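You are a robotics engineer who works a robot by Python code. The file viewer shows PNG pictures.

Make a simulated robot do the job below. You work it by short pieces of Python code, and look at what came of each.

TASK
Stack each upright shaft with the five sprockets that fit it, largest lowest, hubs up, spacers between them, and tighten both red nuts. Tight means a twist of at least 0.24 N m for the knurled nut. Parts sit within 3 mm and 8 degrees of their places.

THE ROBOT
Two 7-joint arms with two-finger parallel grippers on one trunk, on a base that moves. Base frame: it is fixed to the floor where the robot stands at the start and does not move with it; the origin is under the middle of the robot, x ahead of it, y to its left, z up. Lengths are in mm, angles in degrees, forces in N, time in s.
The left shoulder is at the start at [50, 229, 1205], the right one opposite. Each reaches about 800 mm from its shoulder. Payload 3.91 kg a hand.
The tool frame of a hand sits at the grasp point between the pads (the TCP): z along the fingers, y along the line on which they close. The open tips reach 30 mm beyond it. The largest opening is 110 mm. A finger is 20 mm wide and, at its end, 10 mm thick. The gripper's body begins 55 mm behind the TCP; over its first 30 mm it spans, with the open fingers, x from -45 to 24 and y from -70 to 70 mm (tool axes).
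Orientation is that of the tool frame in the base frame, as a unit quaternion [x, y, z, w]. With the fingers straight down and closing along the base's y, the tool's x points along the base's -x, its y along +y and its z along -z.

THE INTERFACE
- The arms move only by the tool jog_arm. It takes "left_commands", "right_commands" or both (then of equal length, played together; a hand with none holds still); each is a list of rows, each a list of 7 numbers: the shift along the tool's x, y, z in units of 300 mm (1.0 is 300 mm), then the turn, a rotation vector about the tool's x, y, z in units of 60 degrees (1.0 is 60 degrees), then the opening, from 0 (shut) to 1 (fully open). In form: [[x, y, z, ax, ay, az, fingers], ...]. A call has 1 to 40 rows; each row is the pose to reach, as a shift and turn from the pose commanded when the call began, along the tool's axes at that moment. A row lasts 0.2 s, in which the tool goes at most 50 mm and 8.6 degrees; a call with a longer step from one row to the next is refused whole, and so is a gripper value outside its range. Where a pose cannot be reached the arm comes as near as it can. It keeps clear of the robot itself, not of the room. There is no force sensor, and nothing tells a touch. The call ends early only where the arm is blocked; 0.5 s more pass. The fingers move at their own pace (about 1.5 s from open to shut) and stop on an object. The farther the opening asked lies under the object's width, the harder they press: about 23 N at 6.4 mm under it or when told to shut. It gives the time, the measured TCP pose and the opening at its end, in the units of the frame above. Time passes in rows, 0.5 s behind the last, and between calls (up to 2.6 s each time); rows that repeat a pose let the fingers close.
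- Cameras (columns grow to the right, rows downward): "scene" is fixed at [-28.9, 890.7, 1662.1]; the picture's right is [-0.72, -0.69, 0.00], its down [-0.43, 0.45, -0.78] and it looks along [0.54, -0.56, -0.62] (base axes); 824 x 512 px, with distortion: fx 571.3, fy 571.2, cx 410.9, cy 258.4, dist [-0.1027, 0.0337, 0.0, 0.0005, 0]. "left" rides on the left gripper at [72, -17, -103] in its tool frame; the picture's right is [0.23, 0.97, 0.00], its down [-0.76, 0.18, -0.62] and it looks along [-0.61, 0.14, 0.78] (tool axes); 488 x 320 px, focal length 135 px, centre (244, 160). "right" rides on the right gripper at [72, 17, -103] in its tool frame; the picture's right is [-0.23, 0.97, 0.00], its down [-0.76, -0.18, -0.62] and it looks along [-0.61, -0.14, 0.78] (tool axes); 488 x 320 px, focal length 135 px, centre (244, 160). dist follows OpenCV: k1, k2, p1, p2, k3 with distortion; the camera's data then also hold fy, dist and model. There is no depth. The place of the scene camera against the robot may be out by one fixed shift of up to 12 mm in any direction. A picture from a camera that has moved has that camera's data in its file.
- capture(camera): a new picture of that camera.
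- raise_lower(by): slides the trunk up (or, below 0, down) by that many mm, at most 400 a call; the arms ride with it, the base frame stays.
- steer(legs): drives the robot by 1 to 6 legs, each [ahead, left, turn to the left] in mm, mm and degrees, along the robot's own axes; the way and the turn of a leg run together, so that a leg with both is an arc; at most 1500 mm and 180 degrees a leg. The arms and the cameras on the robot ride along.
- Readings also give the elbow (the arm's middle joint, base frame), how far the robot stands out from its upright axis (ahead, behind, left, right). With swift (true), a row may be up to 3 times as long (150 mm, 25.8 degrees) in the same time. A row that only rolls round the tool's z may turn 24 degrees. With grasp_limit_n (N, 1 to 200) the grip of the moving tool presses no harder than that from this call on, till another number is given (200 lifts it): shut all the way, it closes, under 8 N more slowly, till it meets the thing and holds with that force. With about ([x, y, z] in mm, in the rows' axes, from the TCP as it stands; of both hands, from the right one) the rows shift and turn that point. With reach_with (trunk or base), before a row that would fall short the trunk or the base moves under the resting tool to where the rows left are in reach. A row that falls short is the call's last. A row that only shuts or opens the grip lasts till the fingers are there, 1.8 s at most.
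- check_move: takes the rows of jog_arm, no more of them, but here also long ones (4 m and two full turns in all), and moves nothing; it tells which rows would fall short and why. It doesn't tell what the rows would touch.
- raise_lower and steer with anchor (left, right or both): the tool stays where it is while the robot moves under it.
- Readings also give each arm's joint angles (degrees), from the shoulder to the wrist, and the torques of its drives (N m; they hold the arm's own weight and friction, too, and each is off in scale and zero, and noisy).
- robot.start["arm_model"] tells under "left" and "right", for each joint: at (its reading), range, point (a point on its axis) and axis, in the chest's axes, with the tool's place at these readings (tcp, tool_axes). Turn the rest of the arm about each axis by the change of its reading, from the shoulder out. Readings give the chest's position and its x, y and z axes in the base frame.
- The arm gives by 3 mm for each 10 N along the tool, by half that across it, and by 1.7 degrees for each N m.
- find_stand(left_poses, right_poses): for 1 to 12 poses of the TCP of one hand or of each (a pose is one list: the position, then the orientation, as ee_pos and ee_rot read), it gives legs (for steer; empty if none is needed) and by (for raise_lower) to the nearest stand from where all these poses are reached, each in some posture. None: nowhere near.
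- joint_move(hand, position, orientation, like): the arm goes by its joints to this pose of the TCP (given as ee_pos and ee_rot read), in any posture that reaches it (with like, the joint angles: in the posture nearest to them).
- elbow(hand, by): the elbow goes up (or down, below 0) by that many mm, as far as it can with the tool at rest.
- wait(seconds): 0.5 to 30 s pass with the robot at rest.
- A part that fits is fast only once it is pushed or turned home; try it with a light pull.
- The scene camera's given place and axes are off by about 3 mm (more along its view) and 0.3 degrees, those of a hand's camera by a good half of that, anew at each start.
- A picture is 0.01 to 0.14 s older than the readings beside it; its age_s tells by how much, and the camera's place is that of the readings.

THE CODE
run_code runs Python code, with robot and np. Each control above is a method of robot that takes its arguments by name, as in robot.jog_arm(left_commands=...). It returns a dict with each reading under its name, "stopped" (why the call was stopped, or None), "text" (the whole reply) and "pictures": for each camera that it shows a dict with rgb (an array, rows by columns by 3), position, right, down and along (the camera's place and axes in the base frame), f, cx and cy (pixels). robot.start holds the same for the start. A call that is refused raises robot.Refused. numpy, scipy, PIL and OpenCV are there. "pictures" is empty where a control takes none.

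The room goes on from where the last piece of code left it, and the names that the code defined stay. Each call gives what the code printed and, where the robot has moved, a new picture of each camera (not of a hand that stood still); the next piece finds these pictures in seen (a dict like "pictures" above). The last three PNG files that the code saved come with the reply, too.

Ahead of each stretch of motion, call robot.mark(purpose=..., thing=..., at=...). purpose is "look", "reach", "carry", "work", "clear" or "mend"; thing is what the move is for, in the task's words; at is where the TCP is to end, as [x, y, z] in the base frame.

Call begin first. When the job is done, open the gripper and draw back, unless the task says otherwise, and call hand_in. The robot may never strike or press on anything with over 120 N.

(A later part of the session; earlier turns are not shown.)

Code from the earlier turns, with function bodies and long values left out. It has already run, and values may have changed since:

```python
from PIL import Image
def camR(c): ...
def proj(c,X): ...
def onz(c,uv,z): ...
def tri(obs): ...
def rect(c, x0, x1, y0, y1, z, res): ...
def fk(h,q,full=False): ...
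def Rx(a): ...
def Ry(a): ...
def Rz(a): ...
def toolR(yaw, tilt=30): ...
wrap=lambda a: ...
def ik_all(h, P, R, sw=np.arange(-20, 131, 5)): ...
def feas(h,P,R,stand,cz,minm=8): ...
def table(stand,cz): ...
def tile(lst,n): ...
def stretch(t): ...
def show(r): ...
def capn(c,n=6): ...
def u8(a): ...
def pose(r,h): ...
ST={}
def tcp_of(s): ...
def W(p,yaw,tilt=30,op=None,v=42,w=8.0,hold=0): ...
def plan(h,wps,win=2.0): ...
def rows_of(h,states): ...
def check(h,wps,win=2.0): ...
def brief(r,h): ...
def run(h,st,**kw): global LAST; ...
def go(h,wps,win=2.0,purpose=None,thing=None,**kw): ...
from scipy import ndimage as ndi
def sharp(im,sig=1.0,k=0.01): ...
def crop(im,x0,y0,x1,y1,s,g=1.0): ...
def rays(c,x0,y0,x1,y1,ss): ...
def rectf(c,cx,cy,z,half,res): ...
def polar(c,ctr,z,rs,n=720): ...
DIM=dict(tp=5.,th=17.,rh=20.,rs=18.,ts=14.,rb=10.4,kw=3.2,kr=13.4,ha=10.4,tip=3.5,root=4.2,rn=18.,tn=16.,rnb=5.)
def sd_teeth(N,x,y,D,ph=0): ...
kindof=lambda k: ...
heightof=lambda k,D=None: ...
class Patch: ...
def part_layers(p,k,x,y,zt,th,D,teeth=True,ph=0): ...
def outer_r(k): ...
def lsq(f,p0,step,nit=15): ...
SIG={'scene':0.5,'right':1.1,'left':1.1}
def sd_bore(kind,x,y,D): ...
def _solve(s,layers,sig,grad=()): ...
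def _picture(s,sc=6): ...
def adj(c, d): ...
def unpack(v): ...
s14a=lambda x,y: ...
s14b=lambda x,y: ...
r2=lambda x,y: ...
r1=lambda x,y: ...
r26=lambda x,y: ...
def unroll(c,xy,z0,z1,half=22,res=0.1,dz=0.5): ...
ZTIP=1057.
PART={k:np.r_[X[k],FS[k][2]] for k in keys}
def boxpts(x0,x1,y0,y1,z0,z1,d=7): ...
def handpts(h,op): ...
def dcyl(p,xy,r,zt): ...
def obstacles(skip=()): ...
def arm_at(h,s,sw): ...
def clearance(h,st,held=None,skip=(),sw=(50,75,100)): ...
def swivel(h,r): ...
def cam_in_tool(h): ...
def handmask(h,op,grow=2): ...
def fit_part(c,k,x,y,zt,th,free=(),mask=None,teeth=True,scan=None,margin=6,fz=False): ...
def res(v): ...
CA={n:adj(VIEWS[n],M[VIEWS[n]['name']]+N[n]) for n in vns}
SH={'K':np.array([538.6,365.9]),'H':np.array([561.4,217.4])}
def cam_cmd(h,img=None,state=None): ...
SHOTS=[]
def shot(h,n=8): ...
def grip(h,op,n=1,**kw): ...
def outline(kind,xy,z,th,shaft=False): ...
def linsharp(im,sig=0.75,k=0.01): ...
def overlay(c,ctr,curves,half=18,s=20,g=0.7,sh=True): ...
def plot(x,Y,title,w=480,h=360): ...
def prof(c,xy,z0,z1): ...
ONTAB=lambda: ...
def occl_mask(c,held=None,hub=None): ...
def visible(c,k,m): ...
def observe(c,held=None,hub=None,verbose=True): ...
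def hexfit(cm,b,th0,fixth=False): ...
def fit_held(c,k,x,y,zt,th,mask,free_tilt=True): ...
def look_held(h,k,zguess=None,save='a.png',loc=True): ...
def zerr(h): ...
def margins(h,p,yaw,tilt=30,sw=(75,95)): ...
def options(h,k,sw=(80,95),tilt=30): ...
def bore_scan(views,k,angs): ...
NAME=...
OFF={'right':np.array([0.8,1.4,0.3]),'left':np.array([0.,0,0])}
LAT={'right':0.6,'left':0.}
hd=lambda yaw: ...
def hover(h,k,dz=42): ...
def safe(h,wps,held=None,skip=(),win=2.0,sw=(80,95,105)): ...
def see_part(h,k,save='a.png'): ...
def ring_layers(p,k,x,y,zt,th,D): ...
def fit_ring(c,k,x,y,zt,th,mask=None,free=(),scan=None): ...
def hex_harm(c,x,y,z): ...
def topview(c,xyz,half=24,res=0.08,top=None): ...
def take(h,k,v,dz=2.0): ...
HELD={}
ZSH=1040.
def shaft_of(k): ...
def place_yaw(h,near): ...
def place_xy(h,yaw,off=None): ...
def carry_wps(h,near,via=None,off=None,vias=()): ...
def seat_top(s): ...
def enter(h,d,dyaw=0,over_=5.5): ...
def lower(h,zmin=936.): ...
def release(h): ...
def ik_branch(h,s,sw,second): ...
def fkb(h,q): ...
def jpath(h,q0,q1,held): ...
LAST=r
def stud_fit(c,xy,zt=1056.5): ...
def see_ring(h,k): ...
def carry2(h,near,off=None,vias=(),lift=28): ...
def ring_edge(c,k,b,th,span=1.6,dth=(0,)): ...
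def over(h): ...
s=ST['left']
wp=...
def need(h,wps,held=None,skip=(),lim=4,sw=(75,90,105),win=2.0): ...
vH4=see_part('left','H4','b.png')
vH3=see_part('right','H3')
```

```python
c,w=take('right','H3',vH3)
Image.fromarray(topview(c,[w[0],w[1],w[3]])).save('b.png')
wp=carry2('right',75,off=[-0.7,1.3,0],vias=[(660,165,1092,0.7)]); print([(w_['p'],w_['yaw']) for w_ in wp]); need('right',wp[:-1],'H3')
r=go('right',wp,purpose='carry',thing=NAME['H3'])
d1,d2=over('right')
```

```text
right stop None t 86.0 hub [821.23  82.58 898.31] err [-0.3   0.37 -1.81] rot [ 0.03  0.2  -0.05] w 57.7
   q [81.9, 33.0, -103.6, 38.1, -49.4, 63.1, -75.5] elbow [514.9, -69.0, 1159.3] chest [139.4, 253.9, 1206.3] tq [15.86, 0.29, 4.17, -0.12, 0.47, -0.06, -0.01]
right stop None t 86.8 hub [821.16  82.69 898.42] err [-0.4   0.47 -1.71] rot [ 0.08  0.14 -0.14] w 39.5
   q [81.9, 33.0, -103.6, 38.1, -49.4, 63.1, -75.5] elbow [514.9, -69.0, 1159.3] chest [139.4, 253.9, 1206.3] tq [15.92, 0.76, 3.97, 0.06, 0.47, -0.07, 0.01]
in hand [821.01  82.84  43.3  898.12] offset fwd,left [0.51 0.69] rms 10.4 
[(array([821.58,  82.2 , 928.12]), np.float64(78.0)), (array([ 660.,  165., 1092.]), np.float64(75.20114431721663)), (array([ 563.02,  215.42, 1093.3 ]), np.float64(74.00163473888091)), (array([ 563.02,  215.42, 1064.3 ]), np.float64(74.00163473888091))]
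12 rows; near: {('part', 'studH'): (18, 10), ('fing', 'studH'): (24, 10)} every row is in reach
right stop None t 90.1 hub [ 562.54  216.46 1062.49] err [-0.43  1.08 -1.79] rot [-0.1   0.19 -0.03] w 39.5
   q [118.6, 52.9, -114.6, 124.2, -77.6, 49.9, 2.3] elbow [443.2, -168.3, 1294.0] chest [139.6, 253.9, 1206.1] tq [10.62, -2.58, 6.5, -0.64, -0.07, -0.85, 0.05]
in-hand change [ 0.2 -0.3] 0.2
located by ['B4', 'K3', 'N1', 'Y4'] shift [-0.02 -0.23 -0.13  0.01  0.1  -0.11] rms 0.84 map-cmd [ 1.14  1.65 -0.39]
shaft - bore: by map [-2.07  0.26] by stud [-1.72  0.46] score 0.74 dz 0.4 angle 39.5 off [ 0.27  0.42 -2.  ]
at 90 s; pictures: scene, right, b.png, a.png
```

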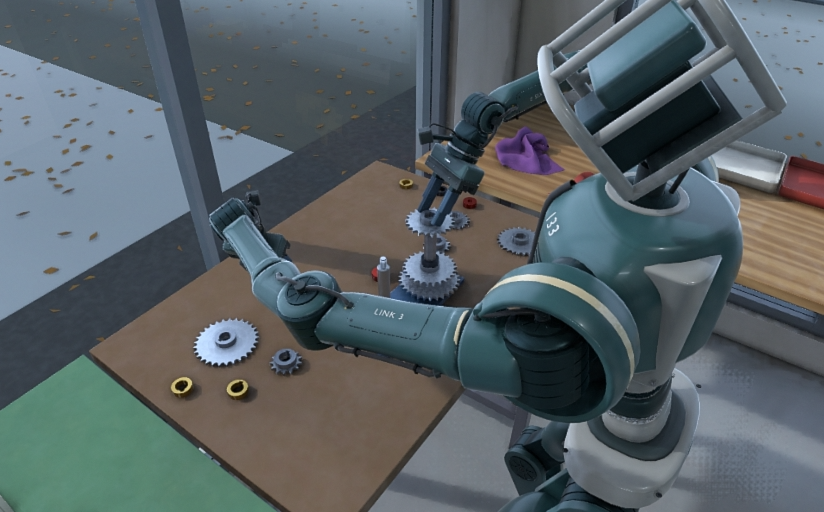

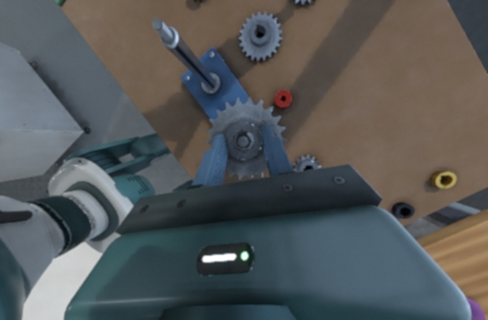

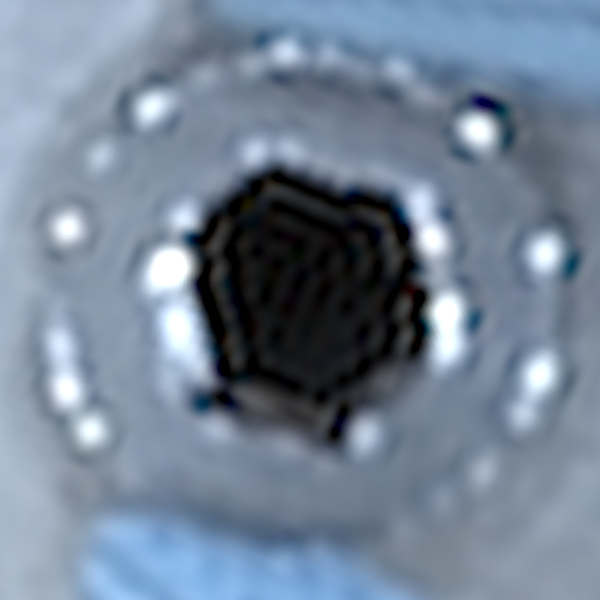

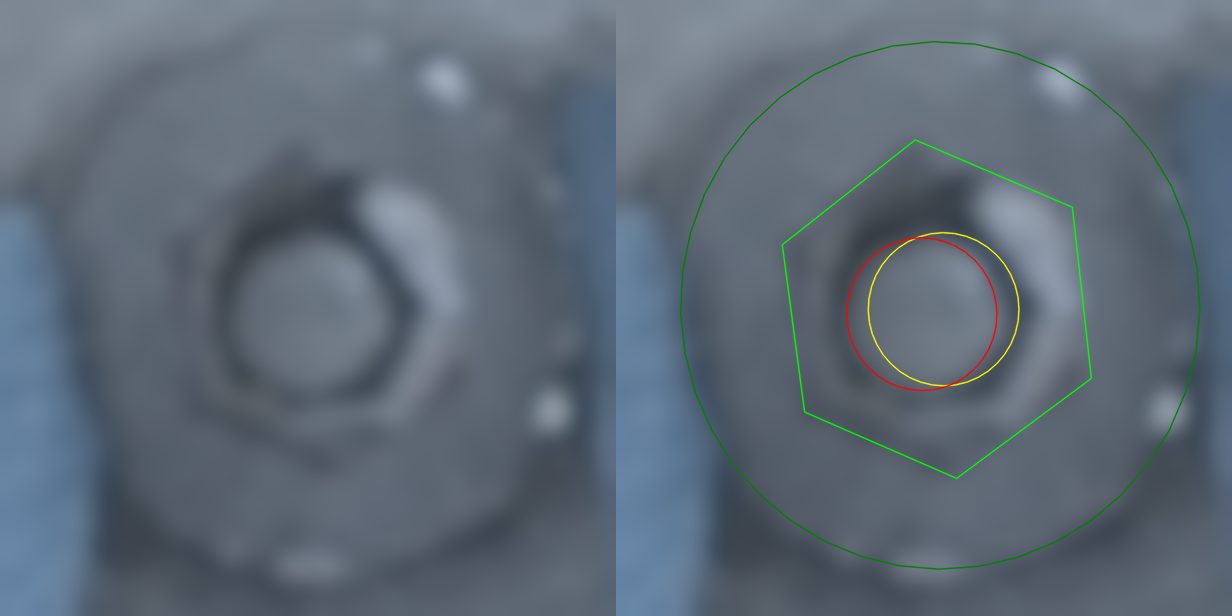

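```python
if enter('right',[-1.6,0.35],-0.1):
    lower('right'); release('right')
    s=ST['right']
    wp=[W(s[:3]-50*hd(s[3])+[0,0,22],s[3],v=25),W(hover('right','B4'),62,30,54)]
    need('right',wp)
    r=go('right',wp,purpose='reach',thing='black spacer')
    v=see_ring('right','B4')
```

```text
right stop None t 91.4 hub [ 561.53  216.26 1053.08] err [0.19 0.52 0.81] rot [-0.12  0.17  0.16] w 39.5
   q [117.4, 52.8, -115.4, 124.7, -79.7, 48.6, 3.3] elbow [442.5, -166.2, 1293.6] chest [139.5, 253.8, 1206.1] tq [10.73, -2.6, 6.7, -0.8, -0.12, -0.86, 0.03]
right stop None t 93.1 hub [561.5 216.5 982.7] err [0.19 0.72 0.21] rot [-0.01  0.21  0.25] w 39.5
   q [110.2, 50.9, -121.7, 124.6, -92.1, 40.3, 7.6] elbow [462.6, -158.5, 1266.0] chest [139.9, 252.4, 1204.6] tq [11.46, -1.54, 6.98, 0.28, 0.02, -0.84, -0.02]
right stop None t 93.6 hub [560.43 217.66 981.08] err [-0.91  1.92 -1.39] rot [-0.12  0.17  0.16] w 56.6
   q [110.2, 50.8, -121.6, 124.6, -92.3, 40.3, 7.9] elbow [461.0, -157.8, 1268.0] chest [139.7, 252.5, 1204.7] tq [9.81, -1.27, 5.43, 0.6, -0.01, -0.4, -0.02]
13 rows; near: {} every row is in reach
right stop None t 96.8 hub [792.26 -82.48 934.72] err [-1.59 -0.63  0.78] rot [0.11 0.15 0.16] w 53.8
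   q [91.1, 55.5, -112.9, 51.9, -45.9, 60.3, -70.5] elbow [453.3, -175.7, 1197.2] chest [139.1, 253.7, 1203.3] tq [13.43, 0.02, 4.63, -0.45, 0.35, -0.17, 0.05]
B4 seen at [793.72 -81.11  18.62 891.93] vs map [-0.2   0.79] -7.1 rms 2.0 (29.0, 0.65)
at 97 s; pictures: scene, right, a.png
```

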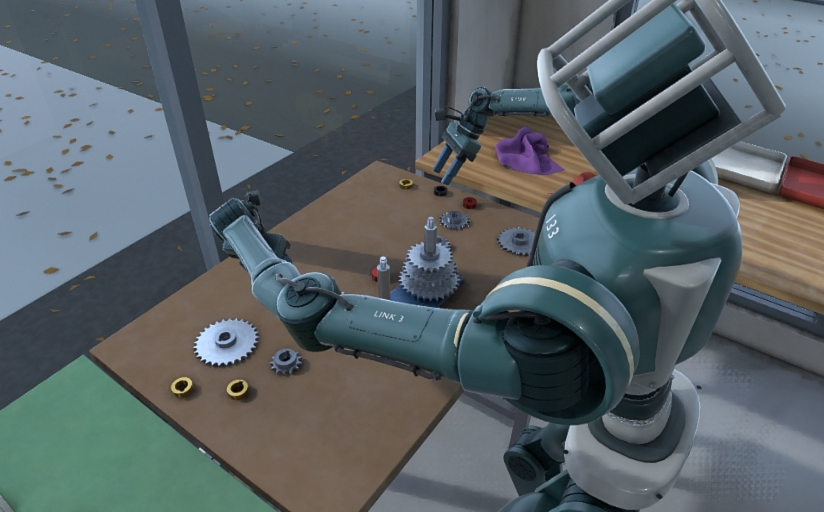

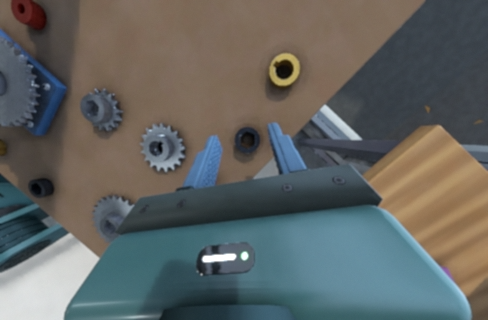

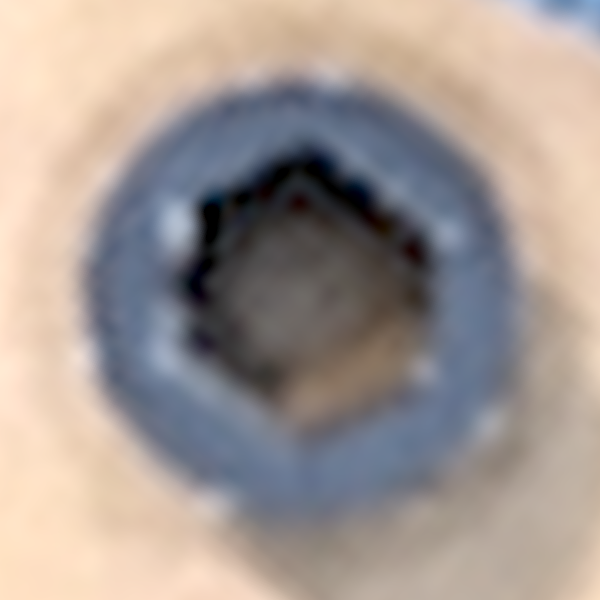

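```python
c=SHOTS[-1]
print(tri([(CA['S0'],(416.3,160.8)),(c,(438,125.5))]))
for z in (880,900,920): print(z,onz(CA['S0'],(416.3,160.8),z),onz(CA['S0'],(660,252),z))
P,R=tcp_of(np.r_[793.7,-81,894,62,30,54]); f,b=handpts('right',54); q=b@R.T+P; print(q[q[:,2].argmin()],q[q[:,1]<-150][:,2].min())
```

```text
(array([1059.  , -268.34,  800.75]), [[0.2, 0.1], [0.4, -0.3]])
880 [ 960.28 -162.96  880.  ] [ 262.94 -245.75  880.  ]
900 [ 935.15 -136.33  900.  ] [ 255.44 -217.03  900.  ]
920 [ 910.02 -109.7   920.  ] [ 247.94 -188.31  920.  ]
[ 695.76 -116.1   937.32] 937.3179306876173
at 97 s; pictures: none, as the robot has not moved
```

```python
v[2]=29.0
c,w=take('right','B4',v)
w2=ring_edge(c,'B4',np.r_[w[:2],w[3]],29.0,dth=(-4,-2,0,2,4)); print('edge fit',w2)
Image.fromarray(topview(c,[w2[0],w2[1],w[3]])).save('b.png')
s=ST['right']; HELD['right']['ang']=29.0-s[3]; HELD['right']['off']=np.r_[(Rz(-s[3])[:2,:2]@((w[:2]+w2[:2])/2-s[:2]))[0],0.5,-2]
wp=carry2('right',75,off=[0.8,1.0,0],vias=[(620,140,1087,0.7)]); need('right',wp[:-1],'B4')
r=go('right',wp,purpose='carry',thing=NAME['B4'])
d1,d2=over('right')
```

```text
right stop None t 98.2 hub [793.19 -80.77 893.23] err [-1.02  0.56 -0.72] rot [0.16 0.08 0.09] w 53.8
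   q [84.7, 53.2, -111.1, 48.0, -43.7, 57.5, -74.3] elbow [461.6, -163.9, 1178.5] chest [139.1, 253.7, 1203.3] tq [13.01, 1.21, 4.58, -0.38, 0.41, -0.13, 0.01]
right stop None t 99.0 hub [793.09 -80.87 893.23] err [-1.12  0.46 -0.72] rot [0.16 0.08 0.09] w 34.8
   q [84.7, 53.2, -111.0, 48.0, -43.8, 57.5, -74.3] elbow [460.1, -167.2, 1176.9] chest [139.1, 253.7, 1203.3] tq [13.09, 0.45, 4.5, -0.56, 0.45, -0.02, 0.0]
in hand [793.08 -81.69  24.6  891.93] offset fwd,left [-0.81  0.89] rms 1.7 (26.6, 1.61)
edge fit [792.48 -81.49  25.  ]
14 rows; near: {('fing', 'studH'): (20, 12), ('part', 'studH'): (18, 12)} every row is in reach
right stop None t 102.6 hub [ 561.11  216.7  1057.59] err [-0.55 -0.37 -0.39] rot [-0.01  0.3  -0.07] w 34.8
   q [122.2, 51.6, -119.7, 125.2, -78.3, 46.5, 5.2] elbow [443.5, -164.0, 1306.2] chest [138.1, 253.1, 1204.4] tq [10.22, -2.07, 5.84, -1.03, 0.0, -0.41, -0.03]
in-hand change [0.  0.4] 0.0
located by ['K3', 'N1', 'Y4'] shift [-0.35 -0.56 -1.01  0.05  0.14 -0.12] rms 0.86 map-cmd [ 0.3  -0.1  -0.25]
shaft - bore: by map [0.77 0.87] by stud [0.7  0.75] score 0.71 dz 0.2 angle 39.3 off [-0.48  0.62 -2.  ]
at 103 s; pictures: scene, right, b.png, a.png
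```

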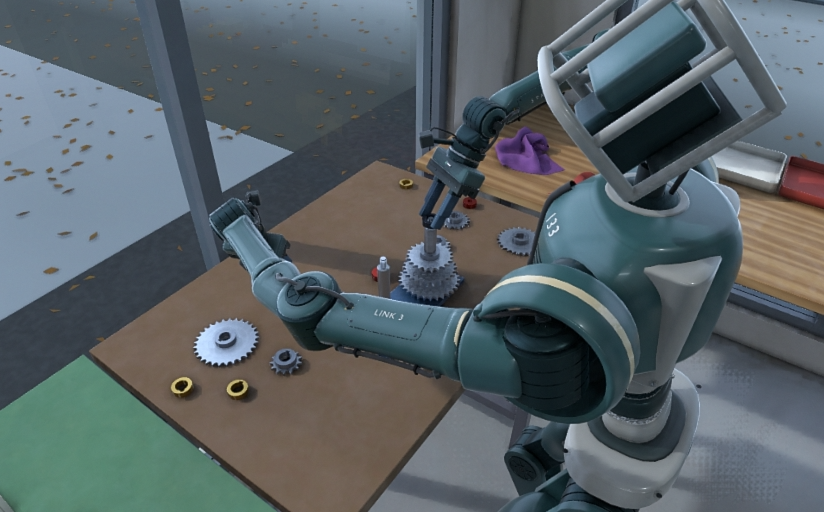

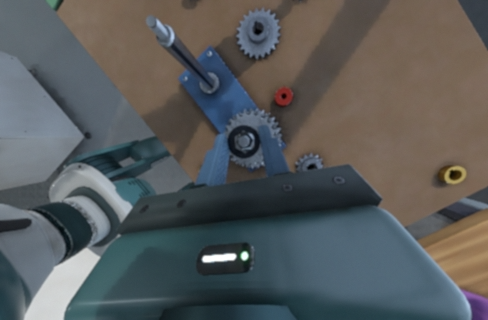

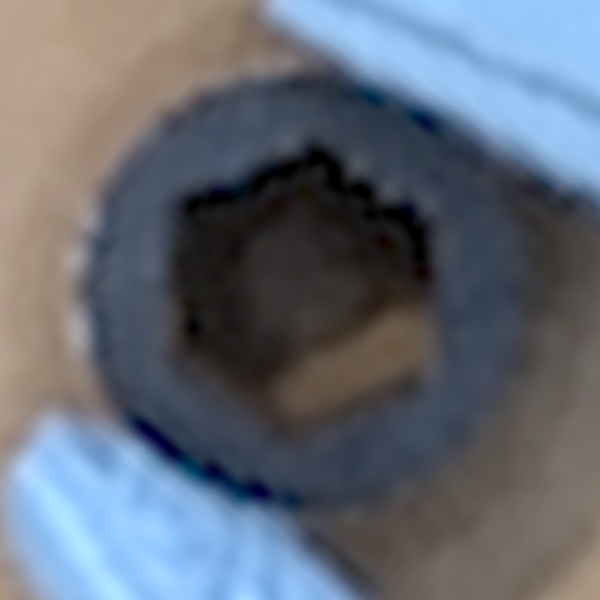

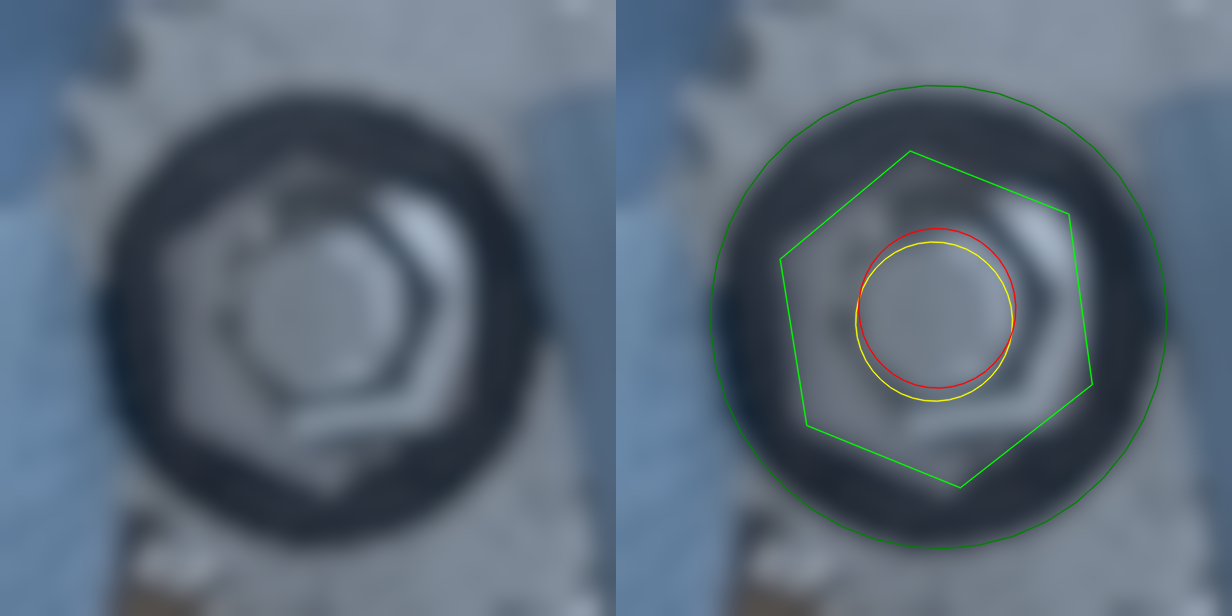

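```python
c=SHOTS[-1]; st=ST['right']; b=st[:3]+Rz(st[3])@HELD['right']['off']
e=ring_edge(c,'B4',b,39.3,span=0.6,dth=np.arange(-7,3,1.)); print(e,e[:2]-b[:2])
dy=float(np.clip(39.3-e[2],2,4.5))
if enter('right',[0.7,0.8],dy):
    lower('right'); release('right')
    print(options('right','B3',(95,110))); print('swivel',swivel('right',LAST))
```

```text
[561.  216.8  34.3] [0. 0.]
right stop None t 104.0 hub [ 562.14  216.85 1044.63] err [-0.34 -1.05 -1.39] rot [ 0.1  -0.04 -0.17] w 34.8
   q [119.3, 51.8, -119.3, 124.1, -77.4, 45.8, -1.3] elbow [446.4, -164.1, 1297.9] chest [137.9, 253.1, 1204.4] tq [9.7, -2.65, 5.85, -0.84, 0.02, -0.55, 0.01]
right stop None t 105.4 hub [562.48 217.72 995.72] err [-0.04 -0.15  1.51] rot [ 0.04 -0.09 -0.28] w 34.8
   q [114.5, 50.1, -124.2, 124.0, -86.0, 39.2, 1.7] elbow [460.4, -153.6, 1283.6] chest [138.0, 253.1, 1204.0] tq [10.26, -1.91, 5.98, 0.23, 0.22, -0.55, -0.04]
right stop None t 106.2 hub [560.85 217.35 994.74] err [-1.64 -0.55  0.51] rot [ 0.13 -0.02 -0.26] w 53.7
   q [114.5, 50.0, -124.2, 124.1, -86.2, 39.1, 2.0] elbow [460.4, -153.6, 1283.6] chest [138.0, 253.1, 1204.0] tq [10.29, -1.78, 5.56, 0.11, 0.04, -0.4, -0.03]
[(14, 150, 127), (11, 120, 97), (14, 150, 67), (11, 120, 157), (10, 140, 117), (9, 130, 107)]
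swivel 111
at 106 s; pictures: scene, right
```

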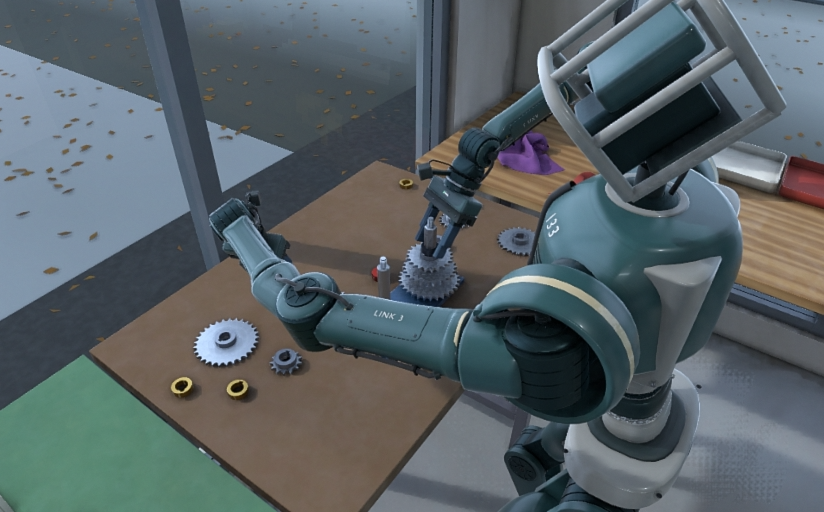

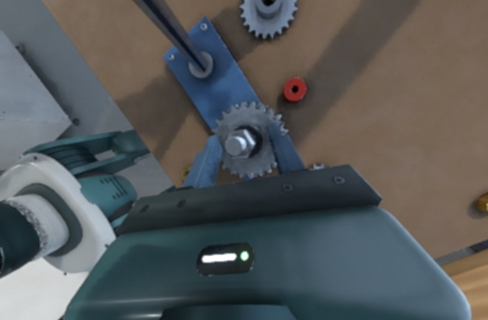

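```python
s=ST['right']
wp=[W(s[:3]-50*hd(s[3])+[0,0,20],s[3]+3,v=25),W(hover('right','B3'),132,30,54)]
need('right',wp,sw=(90,110))
print([(t,q.round()) for m,t,q,E,Wr in arm_at('right',np.r_[PART['B3'][:3],132,30,50],(70,90,110))])
r=go('right',wp,purpose='reach',thing='black spacer')
vB3=see_ring('right','B3'); print('swivel',swivel('right',LAST))
```

```text
11 rows; near: {} every row is in reach
[(70, array([ 14.,  61., -30., 125., -91.,  89., -77.])), (90, array([ 49.,  72., -71., 125., -82.,  71., -78.])), (110, array([ 102.,   69., -132.,  125.,  -71.,   54.,  -82.]))]
right stop None t 108.7 hub [442.08  92.67 931.94] err [-0.9   1.6  -2.02] rot [ 0.23 -0.02  0.03] w 53.7
   q [103.0, 73.2, -124.1, 128.5, -69.3, 61.6, -79.8] elbow [379.2, -235.0, 1215.3] chest [139.8, 253.4, 1203.7] tq [7.12, -2.11, 4.81, 1.48, 0.44, 0.05, 0.04]
B3 seen at [443.12  88.37   5.91 891.93] vs map [ 0.14 -2.64] 3.2 rms 1.3 (1.1, 0.66)
swivel 103
at 109 s; pictures: scene, right, a.png
```

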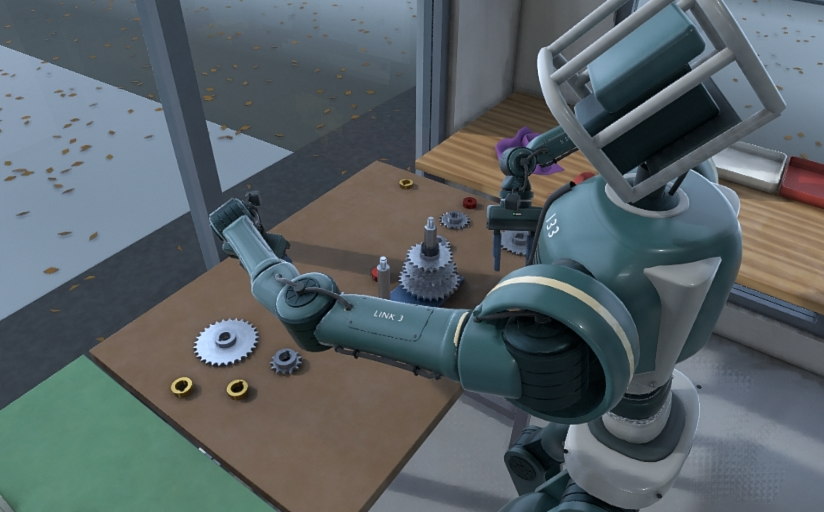

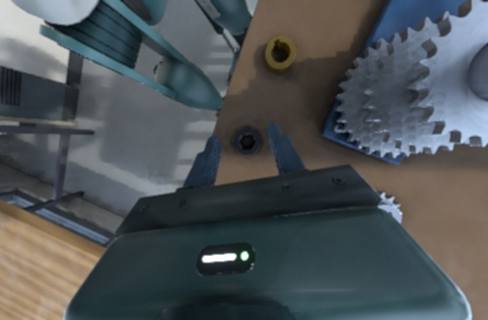

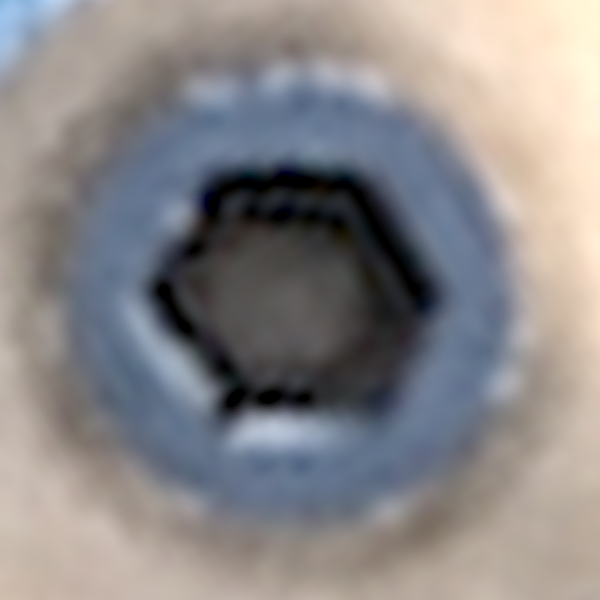

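```python
LAT['left']=0.1
c=shot('left',4); vH4,_,_=fit_part(c,'H4',*vH4[[0,1,3,2]],mask=handmask('left',58)); print(vH4)
c,w=take('left','H4',vH4)
wp=carry2('left',-45,off=[1.2,0.5,0],vias=[(640,290,1094,0.7)]); print([(w_['p'],w_['yaw']) for w_ in wp]); need('left',wp[:-1],'H4')
r=go('left',wp,purpose='carry',thing=NAME['H4'])
d1,d2=over('left')
```

```text
[789.23 435.58  78.48 898.42]
left stop None t 110.0 hub [788.84 435.3  901.02] err [-0.29 -0.22  0.59] rot [-0.07  0.07  0.1 ] w 57.8
   q [74.5, 9.6, -75.5, 31.6, -83.4, 64.1, -55.3] elbow [439.7, 568.7, 1124.9] chest [139.9, 253.4, 1203.7] tq [17.32, -0.39, 3.64, 1.9, 0.3, -0.36, -0.01]
left stop None t 110.8 hub [788.94 435.4  901.12] err [-0.19 -0.12  0.69] rot [-0.07  0.07  0.1 ] w 39.3
   q [74.5, 9.6, -75.5, 31.7, -83.4, 64.1, -55.3] elbow [439.7, 568.7, 1124.9] chest [139.9, 253.4, 1203.7] tq [17.34, 0.01, 3.53, 2.17, 0.35, -0.24, 0.01]
in hand [788.64 435.77  78.6  898.42] offset fwd,left [-0.46 -0.31] rms 5.4 
[(array([789.14, 435.53, 928.42]), np.float64(-60.0)), (array([ 640.,  290., 1094.]), np.float64(-45.51288775870076)), (array([ 561.15,  216.85, 1093.3 ]), np.float64(-39.3041253695725)), (array([ 561.15,  216.85, 1064.3 ]), np.float64(-39.3041253695725))]
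13 rows; near: {('part', 'studH'): (18, 10), ('fing', 'studH'): (24, 11)} every row is in reach
left stop None t 114.3 hub [ 560.06  215.89 1065.11] err [-1.13 -1.    0.81] rot [ 0.08 -0.05  0.13] w 39.3
   q [93.9, 11.8, -85.3, 108.5, -107.6, 74.3, 50.7] elbow [445.0, 582.8, 1226.6] chest [139.6, 253.5, 1202.8] tq [12.77, 0.08, 7.45, -0.83, -0.55, -0.55, -0.06]
in-hand change [-0.25  0.11] 0.6
located by ['B3', 'H5', 'K1', 'K2', 'K3', 'K4', 'K5', 'N1', 'N2', 'Y2'] shift [ 0.16  0.77  0.39 -0.08  0.2   0.01] rms 1.64 map-cmd [-0.21  1.04  2.07]
shaft - bore: by map [ 1.4  -0.59] by stud [ 0.96 -0.06] score 0.86 dz -2.1 angle 99.9 off [-0.72 -0.39 -2.  ]
at 114 s; pictures: scene, left, a.png
```

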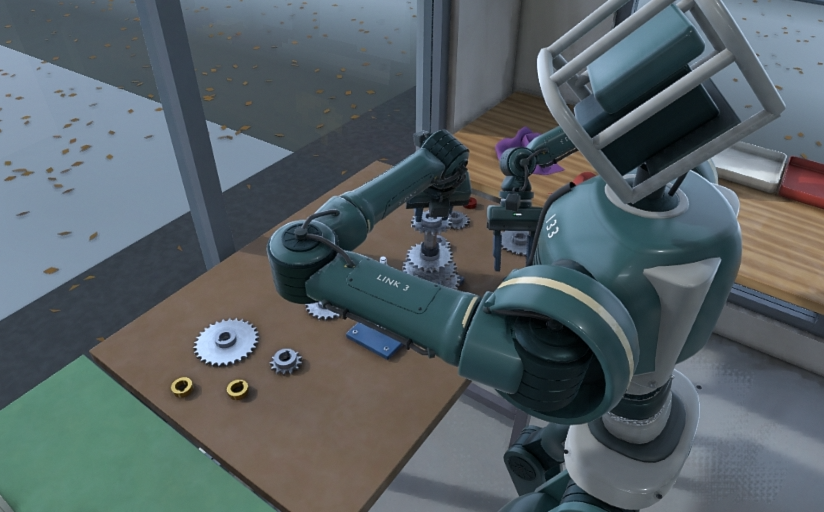

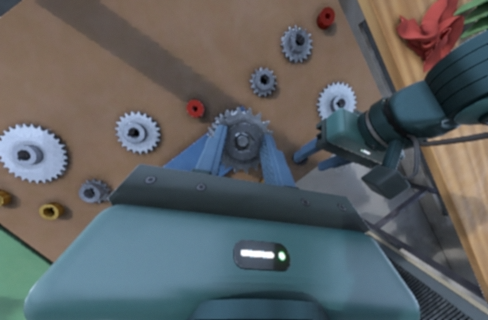

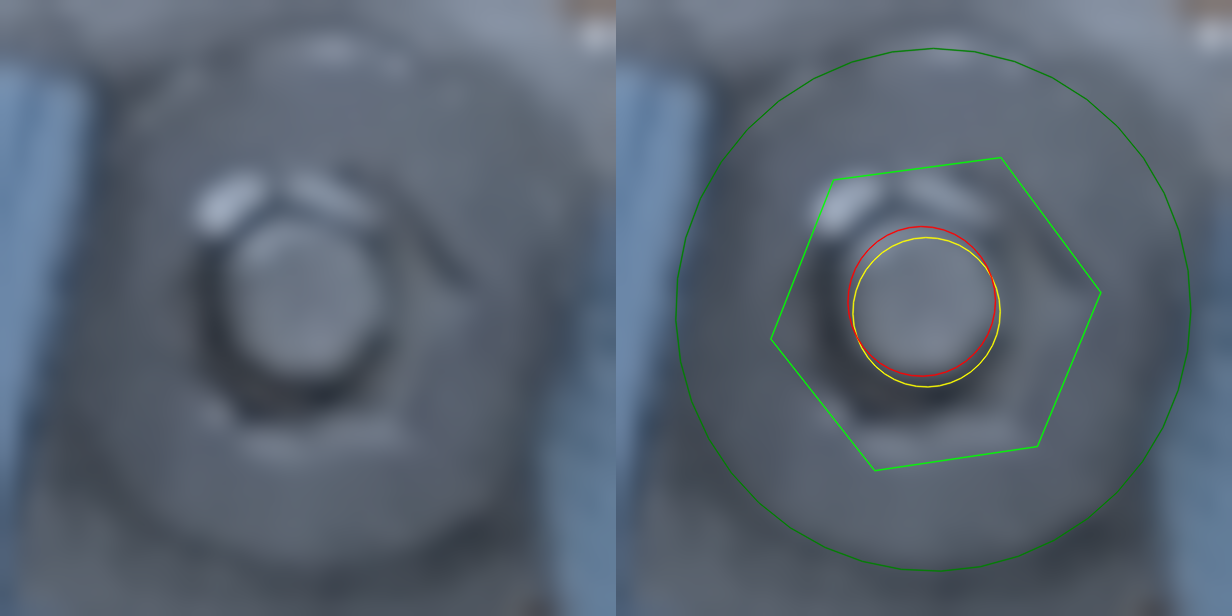

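```python
if enter('left',[0.9,-0.2],-0.2):
    lower('left'); release('left')
    s=ST['left']; print(options('left','K1',(80,95)))
    wp=[W(s[:3]-25*hd(s[3])+[0,0,72],s[3],v=30),W([640,420,1092],5),W(hover('left','K1'),62,30,58)]
    need('left',wp)
    r=go('left',wp,purpose='reach',thing=NAME['K1'])
    vK1=see_part('left','K1'); print('swivel',swivel('left',LAST))
```

```text
left stop None t 115.5 hub [ 560.66  216.49 1052.61] err [-1.45 -0.23  0.31] rot [ 0.08 -0.05  0.33] w 39.3
   q [92.6, 11.8, -86.4, 108.5, -109.2, 73.4, 51.0] elbow [449.2, 580.8, 1215.0] chest [139.6, 253.6, 1202.8] tq [12.88, -0.17, 7.38, -0.69, -0.64, -0.55, -0.06]
left stop None t 116.7 hub [ 562.16  216.59 1013.11] err [ 0.05 -0.13  0.61] rot [ 0.08 -0.05  0.33] w 39.3
   q [88.7, 12.0, -90.0, 108.9, -114.6, 70.7, 52.2] elbow [444.3, 584.1, 1196.6] chest [139.7, 253.6, 1202.8] tq [12.96, 0.38, 7.48, 0.06, -0.59, -0.49, -0.03]
left stop None t 118.1 hub [ 560.56  216.19 1012.91] err [-1.55 -0.53  0.41] rot [ 0.08 -0.05  0.33] w 56.4
   q [88.6, 12.0, -90.1, 108.9, -114.7, 70.6, 52.2] elbow [444.3, 584.1, 1196.6] chest [139.5, 253.6, 1202.8] tq [12.07, -0.08, 6.54, 0.03, -0.46, -0.38, 0.04]
[(24, 60, -119), (21, 70, -109), (19, 50, -129), (19, 80, -99), (17, 90, -89), (14, 40, -139)]
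18 rows; near: {('fing', 'studH'): (20, 3)} every row is in reach
left stop None t 122.3 hub [730.22 596.85 938.05] err [-0.07 -1.9  -2.41] rot [ 0.23 -0.04  0.13] w 57.9
   q [82.4, 24.3, -93.0, 64.9, -124.0, 84.6, 97.5] elbow [416.1, 641.7, 1165.6] chest [139.4, 253.0, 1207.1] tq [16.63, 0.76, 5.21, 0.46, -0.53, 0.07, -0.03]
K1 seen at [731.83 599.44  98.33 898.42] vs map [1.53 0.77] 0.2 rms 5.2
swivel 91
at 122 s; pictures: scene, left, a.png
```

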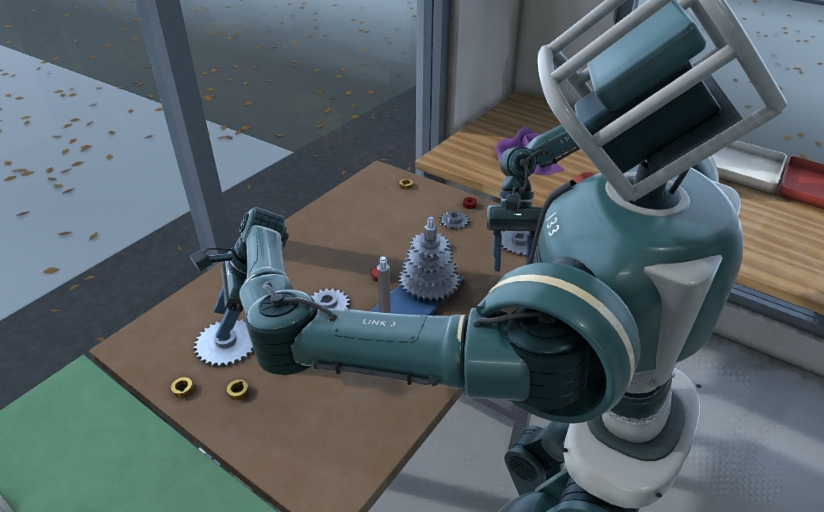

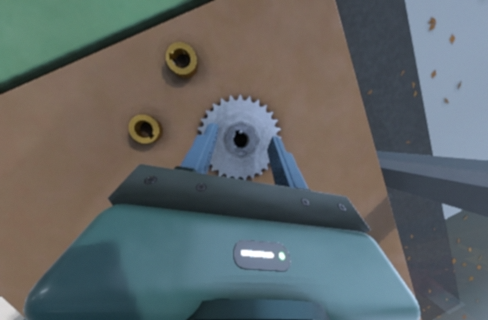

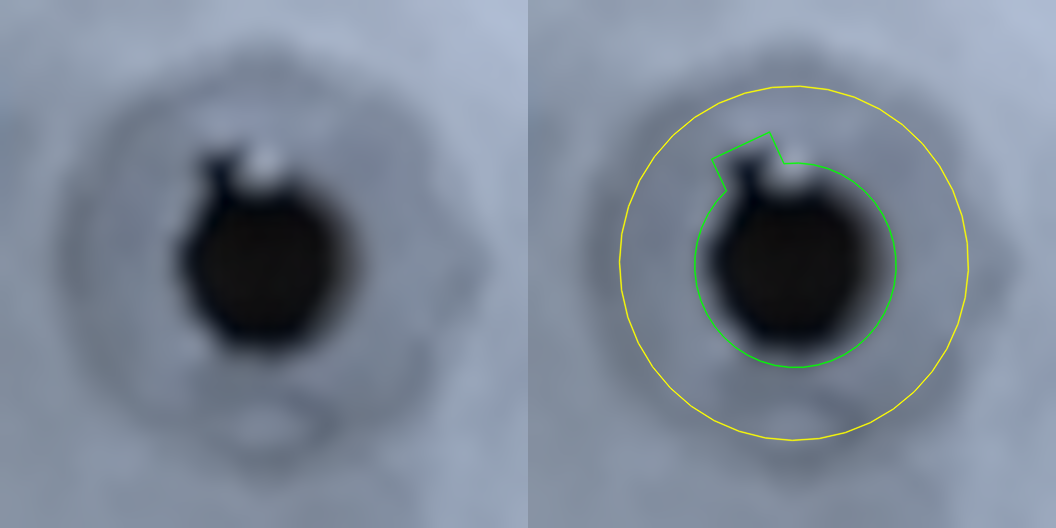

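```python
c=shot('right',8); v=ring_edge(c,'B3',np.r_[vB3[0],vB3[1]+0.8,891.9],2.5,span=1.6); print(v,hex_harm(c,v[0],v[1],891.9))
c,w=take('right','B3',v)
w2=ring_edge(c,'B3',np.r_[w[:2],w[3]],2.5,dth=(-6,-4,-2,0,2,4,6)); print('edge fit',w2)
Image.fromarray(topview(c,[w2[0],w2[1],w[3]])).save('b.png')
s=ST['right']; HELD['right']['ang']=np.median([2.5,w2[2],(hex_harm(c,w2[0],w2[1],891.9)[0]+30)%60-30])-s[3]; HELD['right']['off']=np.r_[(Rz(-s[3])[:2,:2]@((w[:2]+w2[:2])/2-s[:2]))[0],0.5,-2]
wp=carry2('right',105,off=[-0.7,0.8,0],vias=[(510,160,1087,0.7)]); need('right',wp[:-1],'B3')
r=go('right',wp,purpose='carry',thing=NAME['B3'])
d1,d2=over('right')
c=SHOTS[-1]; st=ST['right']; b=st[:3]+Rz(st[3])@HELD['right']['off']
e=ring_edge(c,'B3',b,39.3,span=0.6,dth=np.arange(-7,7.1,1.)); print(e,e[:2]-b[:2])
```

```text
[442.12  89.57   2.5 ] (1.4, 0.49)
right stop None t 123.6 hub [440.7   89.78 892.24] err [-1.89 -0.27 -1.72] rot [ 0.17  0.   -0.17] w 53.7
   q [94.5, 71.5, -123.2, 125.5, -73.6, 56.9, -81.6] elbow [387.8, -229.9, 1204.7] chest [140.3, 254.1, 1205.1] tq [7.34, -1.19, 4.59, 2.21, 0.38, -0.04, -0.01]
right stop None t 124.4 hub [440.9   89.78 892.24] err [-1.69 -0.27 -1.72] rot [ 0.17  0.   -0.17] w 34.9
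   q [94.5, 71.5, -123.2, 125.5, -73.6, 56.9, -81.6] elbow [387.8, -229.9, 1204.7] chest [140.3, 254.1, 1205.1] tq [7.21, -1.05, 4.6, 2.3, 0.46, 0.05, 0.0]
in hand [442.19  88.76   2.49 891.93] offset fwd,left [-0.65  1.09] rms 0.8 (3.7, 0.78)
edge fit [441.99  88.96  -1.5 ]
10 rows; near: {('fing', 'studH'): (19, 8), ('part', 'studH'): (18, 8)} every row is in reach
right stop None t 127.2 hub [ 561.34  217.09 1056.04] err [-1.49 -0.2  -1.99] rot [ 0.15 -0.01 -0.11] w 34.9
   q [110.3, 49.4, -109.0, 110.5, -56.6, 60.8, -48.4] elbow [465.2, -150.8, 1276.9] chest [139.3, 253.2, 1206.7] tq [11.15, -2.18, 6.38, -0.64, 0.35, -0.23, 0.01]
in-hand change [0.  0.4] 0.0
located by ['K3', 'N1', 'Y3'] shift [ 0.77 -0.11  0.49  0.02  0.13 -0.  ] rms 0.63 map-cmd [-1.09  1.27 -1.07]
shaft - bore: by map [-0.06 -1.35] by stud [-0.69 -1.06] score 0.58 dz 1.1 angle -20.7 off [-0.13  0.37 -2.  ]
[562.5 217.   41.3] [0. 0.]
at 127 s; pictures: scene, right, b.png, a.png
```

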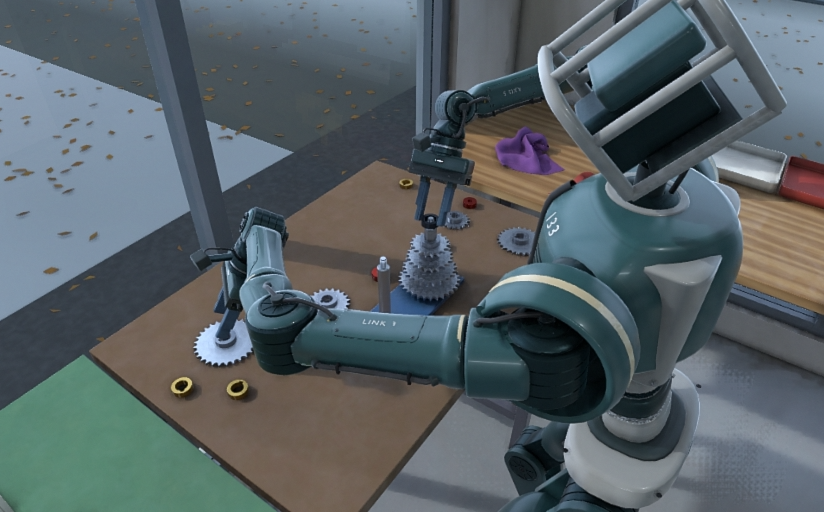

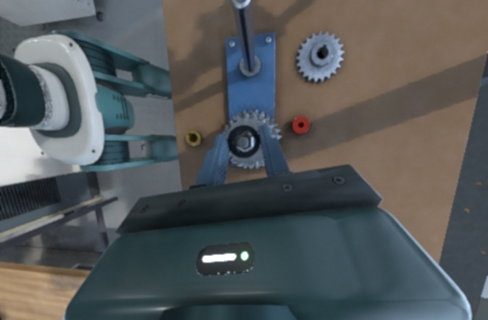

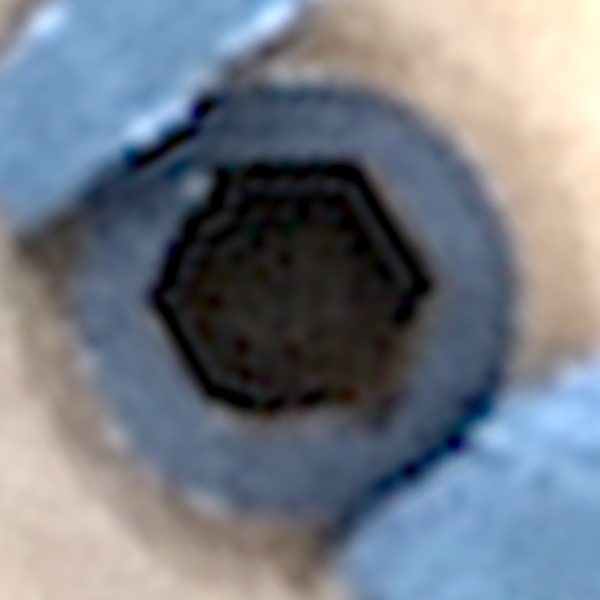

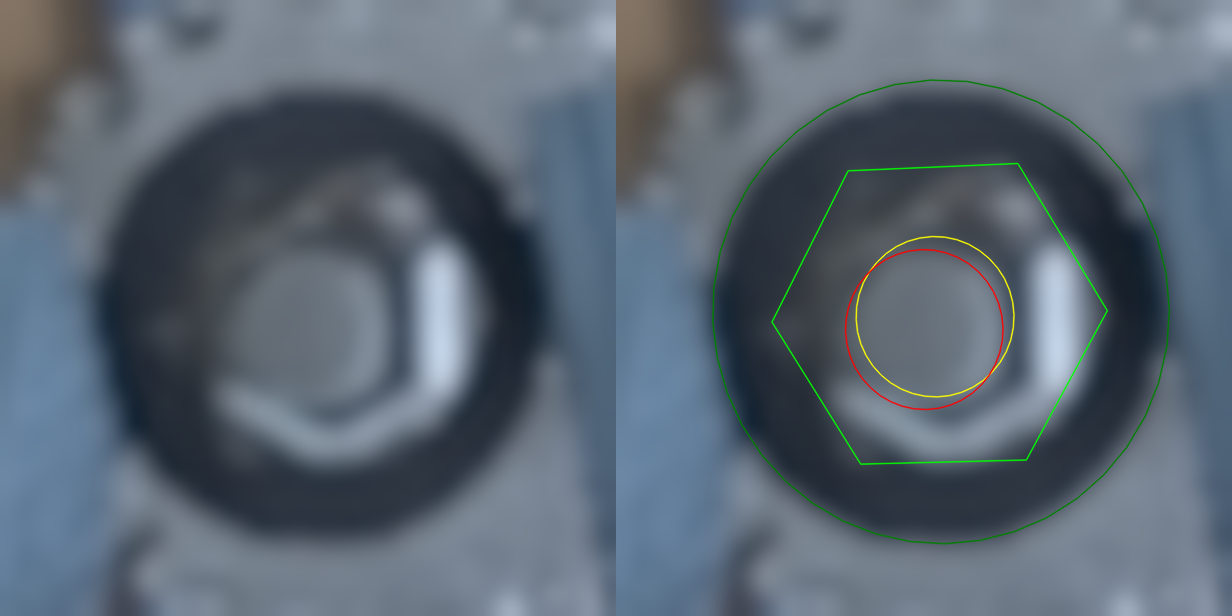

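```python
if enter('right',[-0.3,-1.1],-0.4):
    lower('right'); release('right')
    s=ST['right']
    wp=[W(s[:3]-50*hd(s[3])+[0,0,18],s[3],v=25),W([625,110,1000],108),W(hover('right','H5'),108,30,58)]
    need('right',wp,sw=(90,110))
    r=go('right',wp,purpose='reach',thing=NAME['H5'])
    v=see_part('right','H5')
```

```text
right stop None t 128.3 hub [ 561.74  216.46 1044.8 ] err [-0.82  0.32 -1.19] rot [-0.02 -0.09 -0.15] w 34.9
   q [109.1, 49.7, -109.7, 111.1, -58.0, 59.3, -48.1] elbow [465.6, -151.1, 1267.5] chest [139.3, 253.2, 1206.7] tq [11.21, -1.73, 6.2, -0.2, 0.33, -0.32, 0.0]
right stop None t 129.4 hub [ 560.54  215.96 1024.1 ] err [-2.02 -0.18 -0.09] rot [-0.02 -0.09 -0.15] w 34.9
   q [106.7, 49.6, -110.6, 111.3, -60.1, 57.1, -48.5] elbow [469.3, -155.1, 1263.2] chest [139.3, 253.2, 1206.7] tq [11.12, -1.88, 6.19, -0.19, 0.36, -0.22, -0.02]
right stop None t 130.0 hub [ 560.54  215.96 1024.1 ] err [-2.02 -0.18 -0.09] rot [-0.02 -0.09 -0.15] w 53.8
   q [106.7, 49.6, -110.6, 111.3, -60.1, 57.1, -48.5] elbow [469.3, -155.1, 1263.2] chest [139.2, 253.2, 1206.7] tq [11.03, -1.64, 6.15, -0.09, 0.34, -0.23, 0.0]
8 rows; near: {('fing', 'studH'): (21, 1)} every row is in reach
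right stop None t 132.2 hub [644.83  95.95 939.45] err [-0.6  -1.84 -0.71] rot [ 0.18  0.1  -0.04] w 57.9
   q [94.2, 56.6, -111.2, 89.6, -56.3, 63.0, -78.5] elbow [450.6, -179.7, 1214.3] chest [139.2, 253.2, 1207.1] tq [12.32, -0.94, 6.04, 0.79, 0.39, -0.05, 0.04]
H5 seen at [645.59  97.91  59.82 898.12] vs map [0.13 0.19] -0.7 rms 6.9
at 132 s; pictures: scene, right, a.png
```

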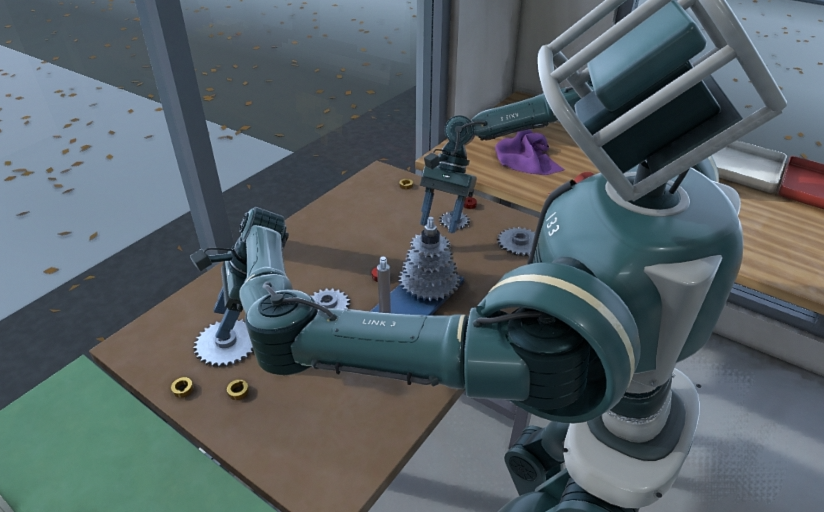

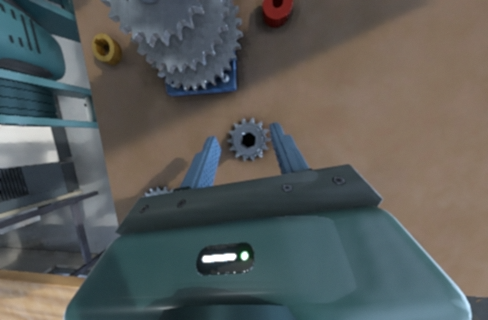

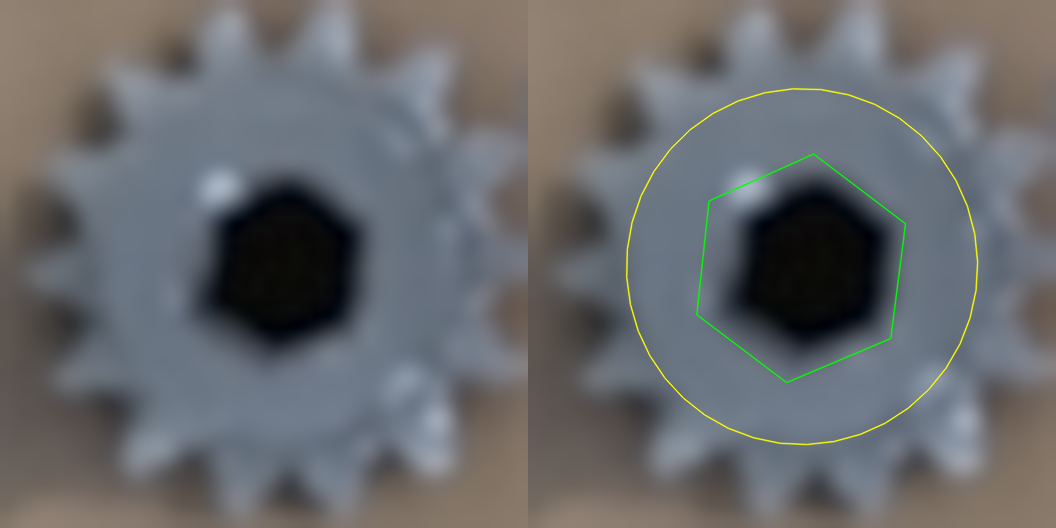

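```python
c,w=take('right','H5',v)
wp=carry2('right',90,off=[-0.3,0.7,0],vias=[(615,140,1085,0.7)]); need('right',wp[:-1],'H5')
r=go('right',wp,purpose='carry',thing=NAME['H5'])
d1,d2=over('right')
```

```text
right stop None t 133.7 hub [646.06  97.53 900.14] err [-0.1  -0.61 -0.01] rot [ 0.12  0.01 -0.06] w 57.9
   q [89.7, 54.5, -112.6, 86.7, -56.2, 58.7, -81.7] elbow [457.9, -171.6, 1199.6] chest [139.3, 254.1, 1208.5] tq [11.81, -0.81, 5.97, 0.37, 0.48, -0.07, -0.05]
right stop None t 134.4 hub [646.03  97.55 900.05] err [-0.1  -0.61 -0.11] rot [ 0.18  0.1  -0.04] w 39.2
   q [89.7, 54.5, -112.6, 86.7, -56.2, 58.7, -81.7] elbow [457.9, -171.6, 1199.6] chest [139.3, 254.1, 1208.5] tq [12.27, -0.03, 5.9, 0.77, 0.44, 0.0, 0.01]
in hand [645.44  97.04  59.82 898.12] offset fwd,left [-0.79  1.01] rms 6.1 
10 rows; near: {('part', 'studH'): (15, 7)} every row is in reach
right stop None t 137.2 hub [ 561.72  216.2  1065.52] err [-1.29 -1.25  1.21] rot [0.03 0.25 0.32] w 39.2
   q [116.3, 52.3, -112.6, 119.1, -66.9, 52.8, -19.5] elbow [448.8, -163.5, 1289.2] chest [138.9, 253.8, 1205.3] tq [10.45, -2.02, 6.11, -0.72, 0.12, -0.62, 0.0]
in-hand change [-0.02 -0.  ] 0.5
located by ['K3', 'N1', 'Y4'] shift [-0.22 -0.44 -0.15 -0.03  0.08 -0.12] rms 0.67 map-cmd [-0.64  1.34  1.21]
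shaft - bore: by map [ 0.41 -0.43] by stud [ 0.11 -0.03] score 0.73 dz -1.2 angle 39.8 off [-0.79  1.03 -2.  ]
at 137 s; pictures: scene, right, a.png
```

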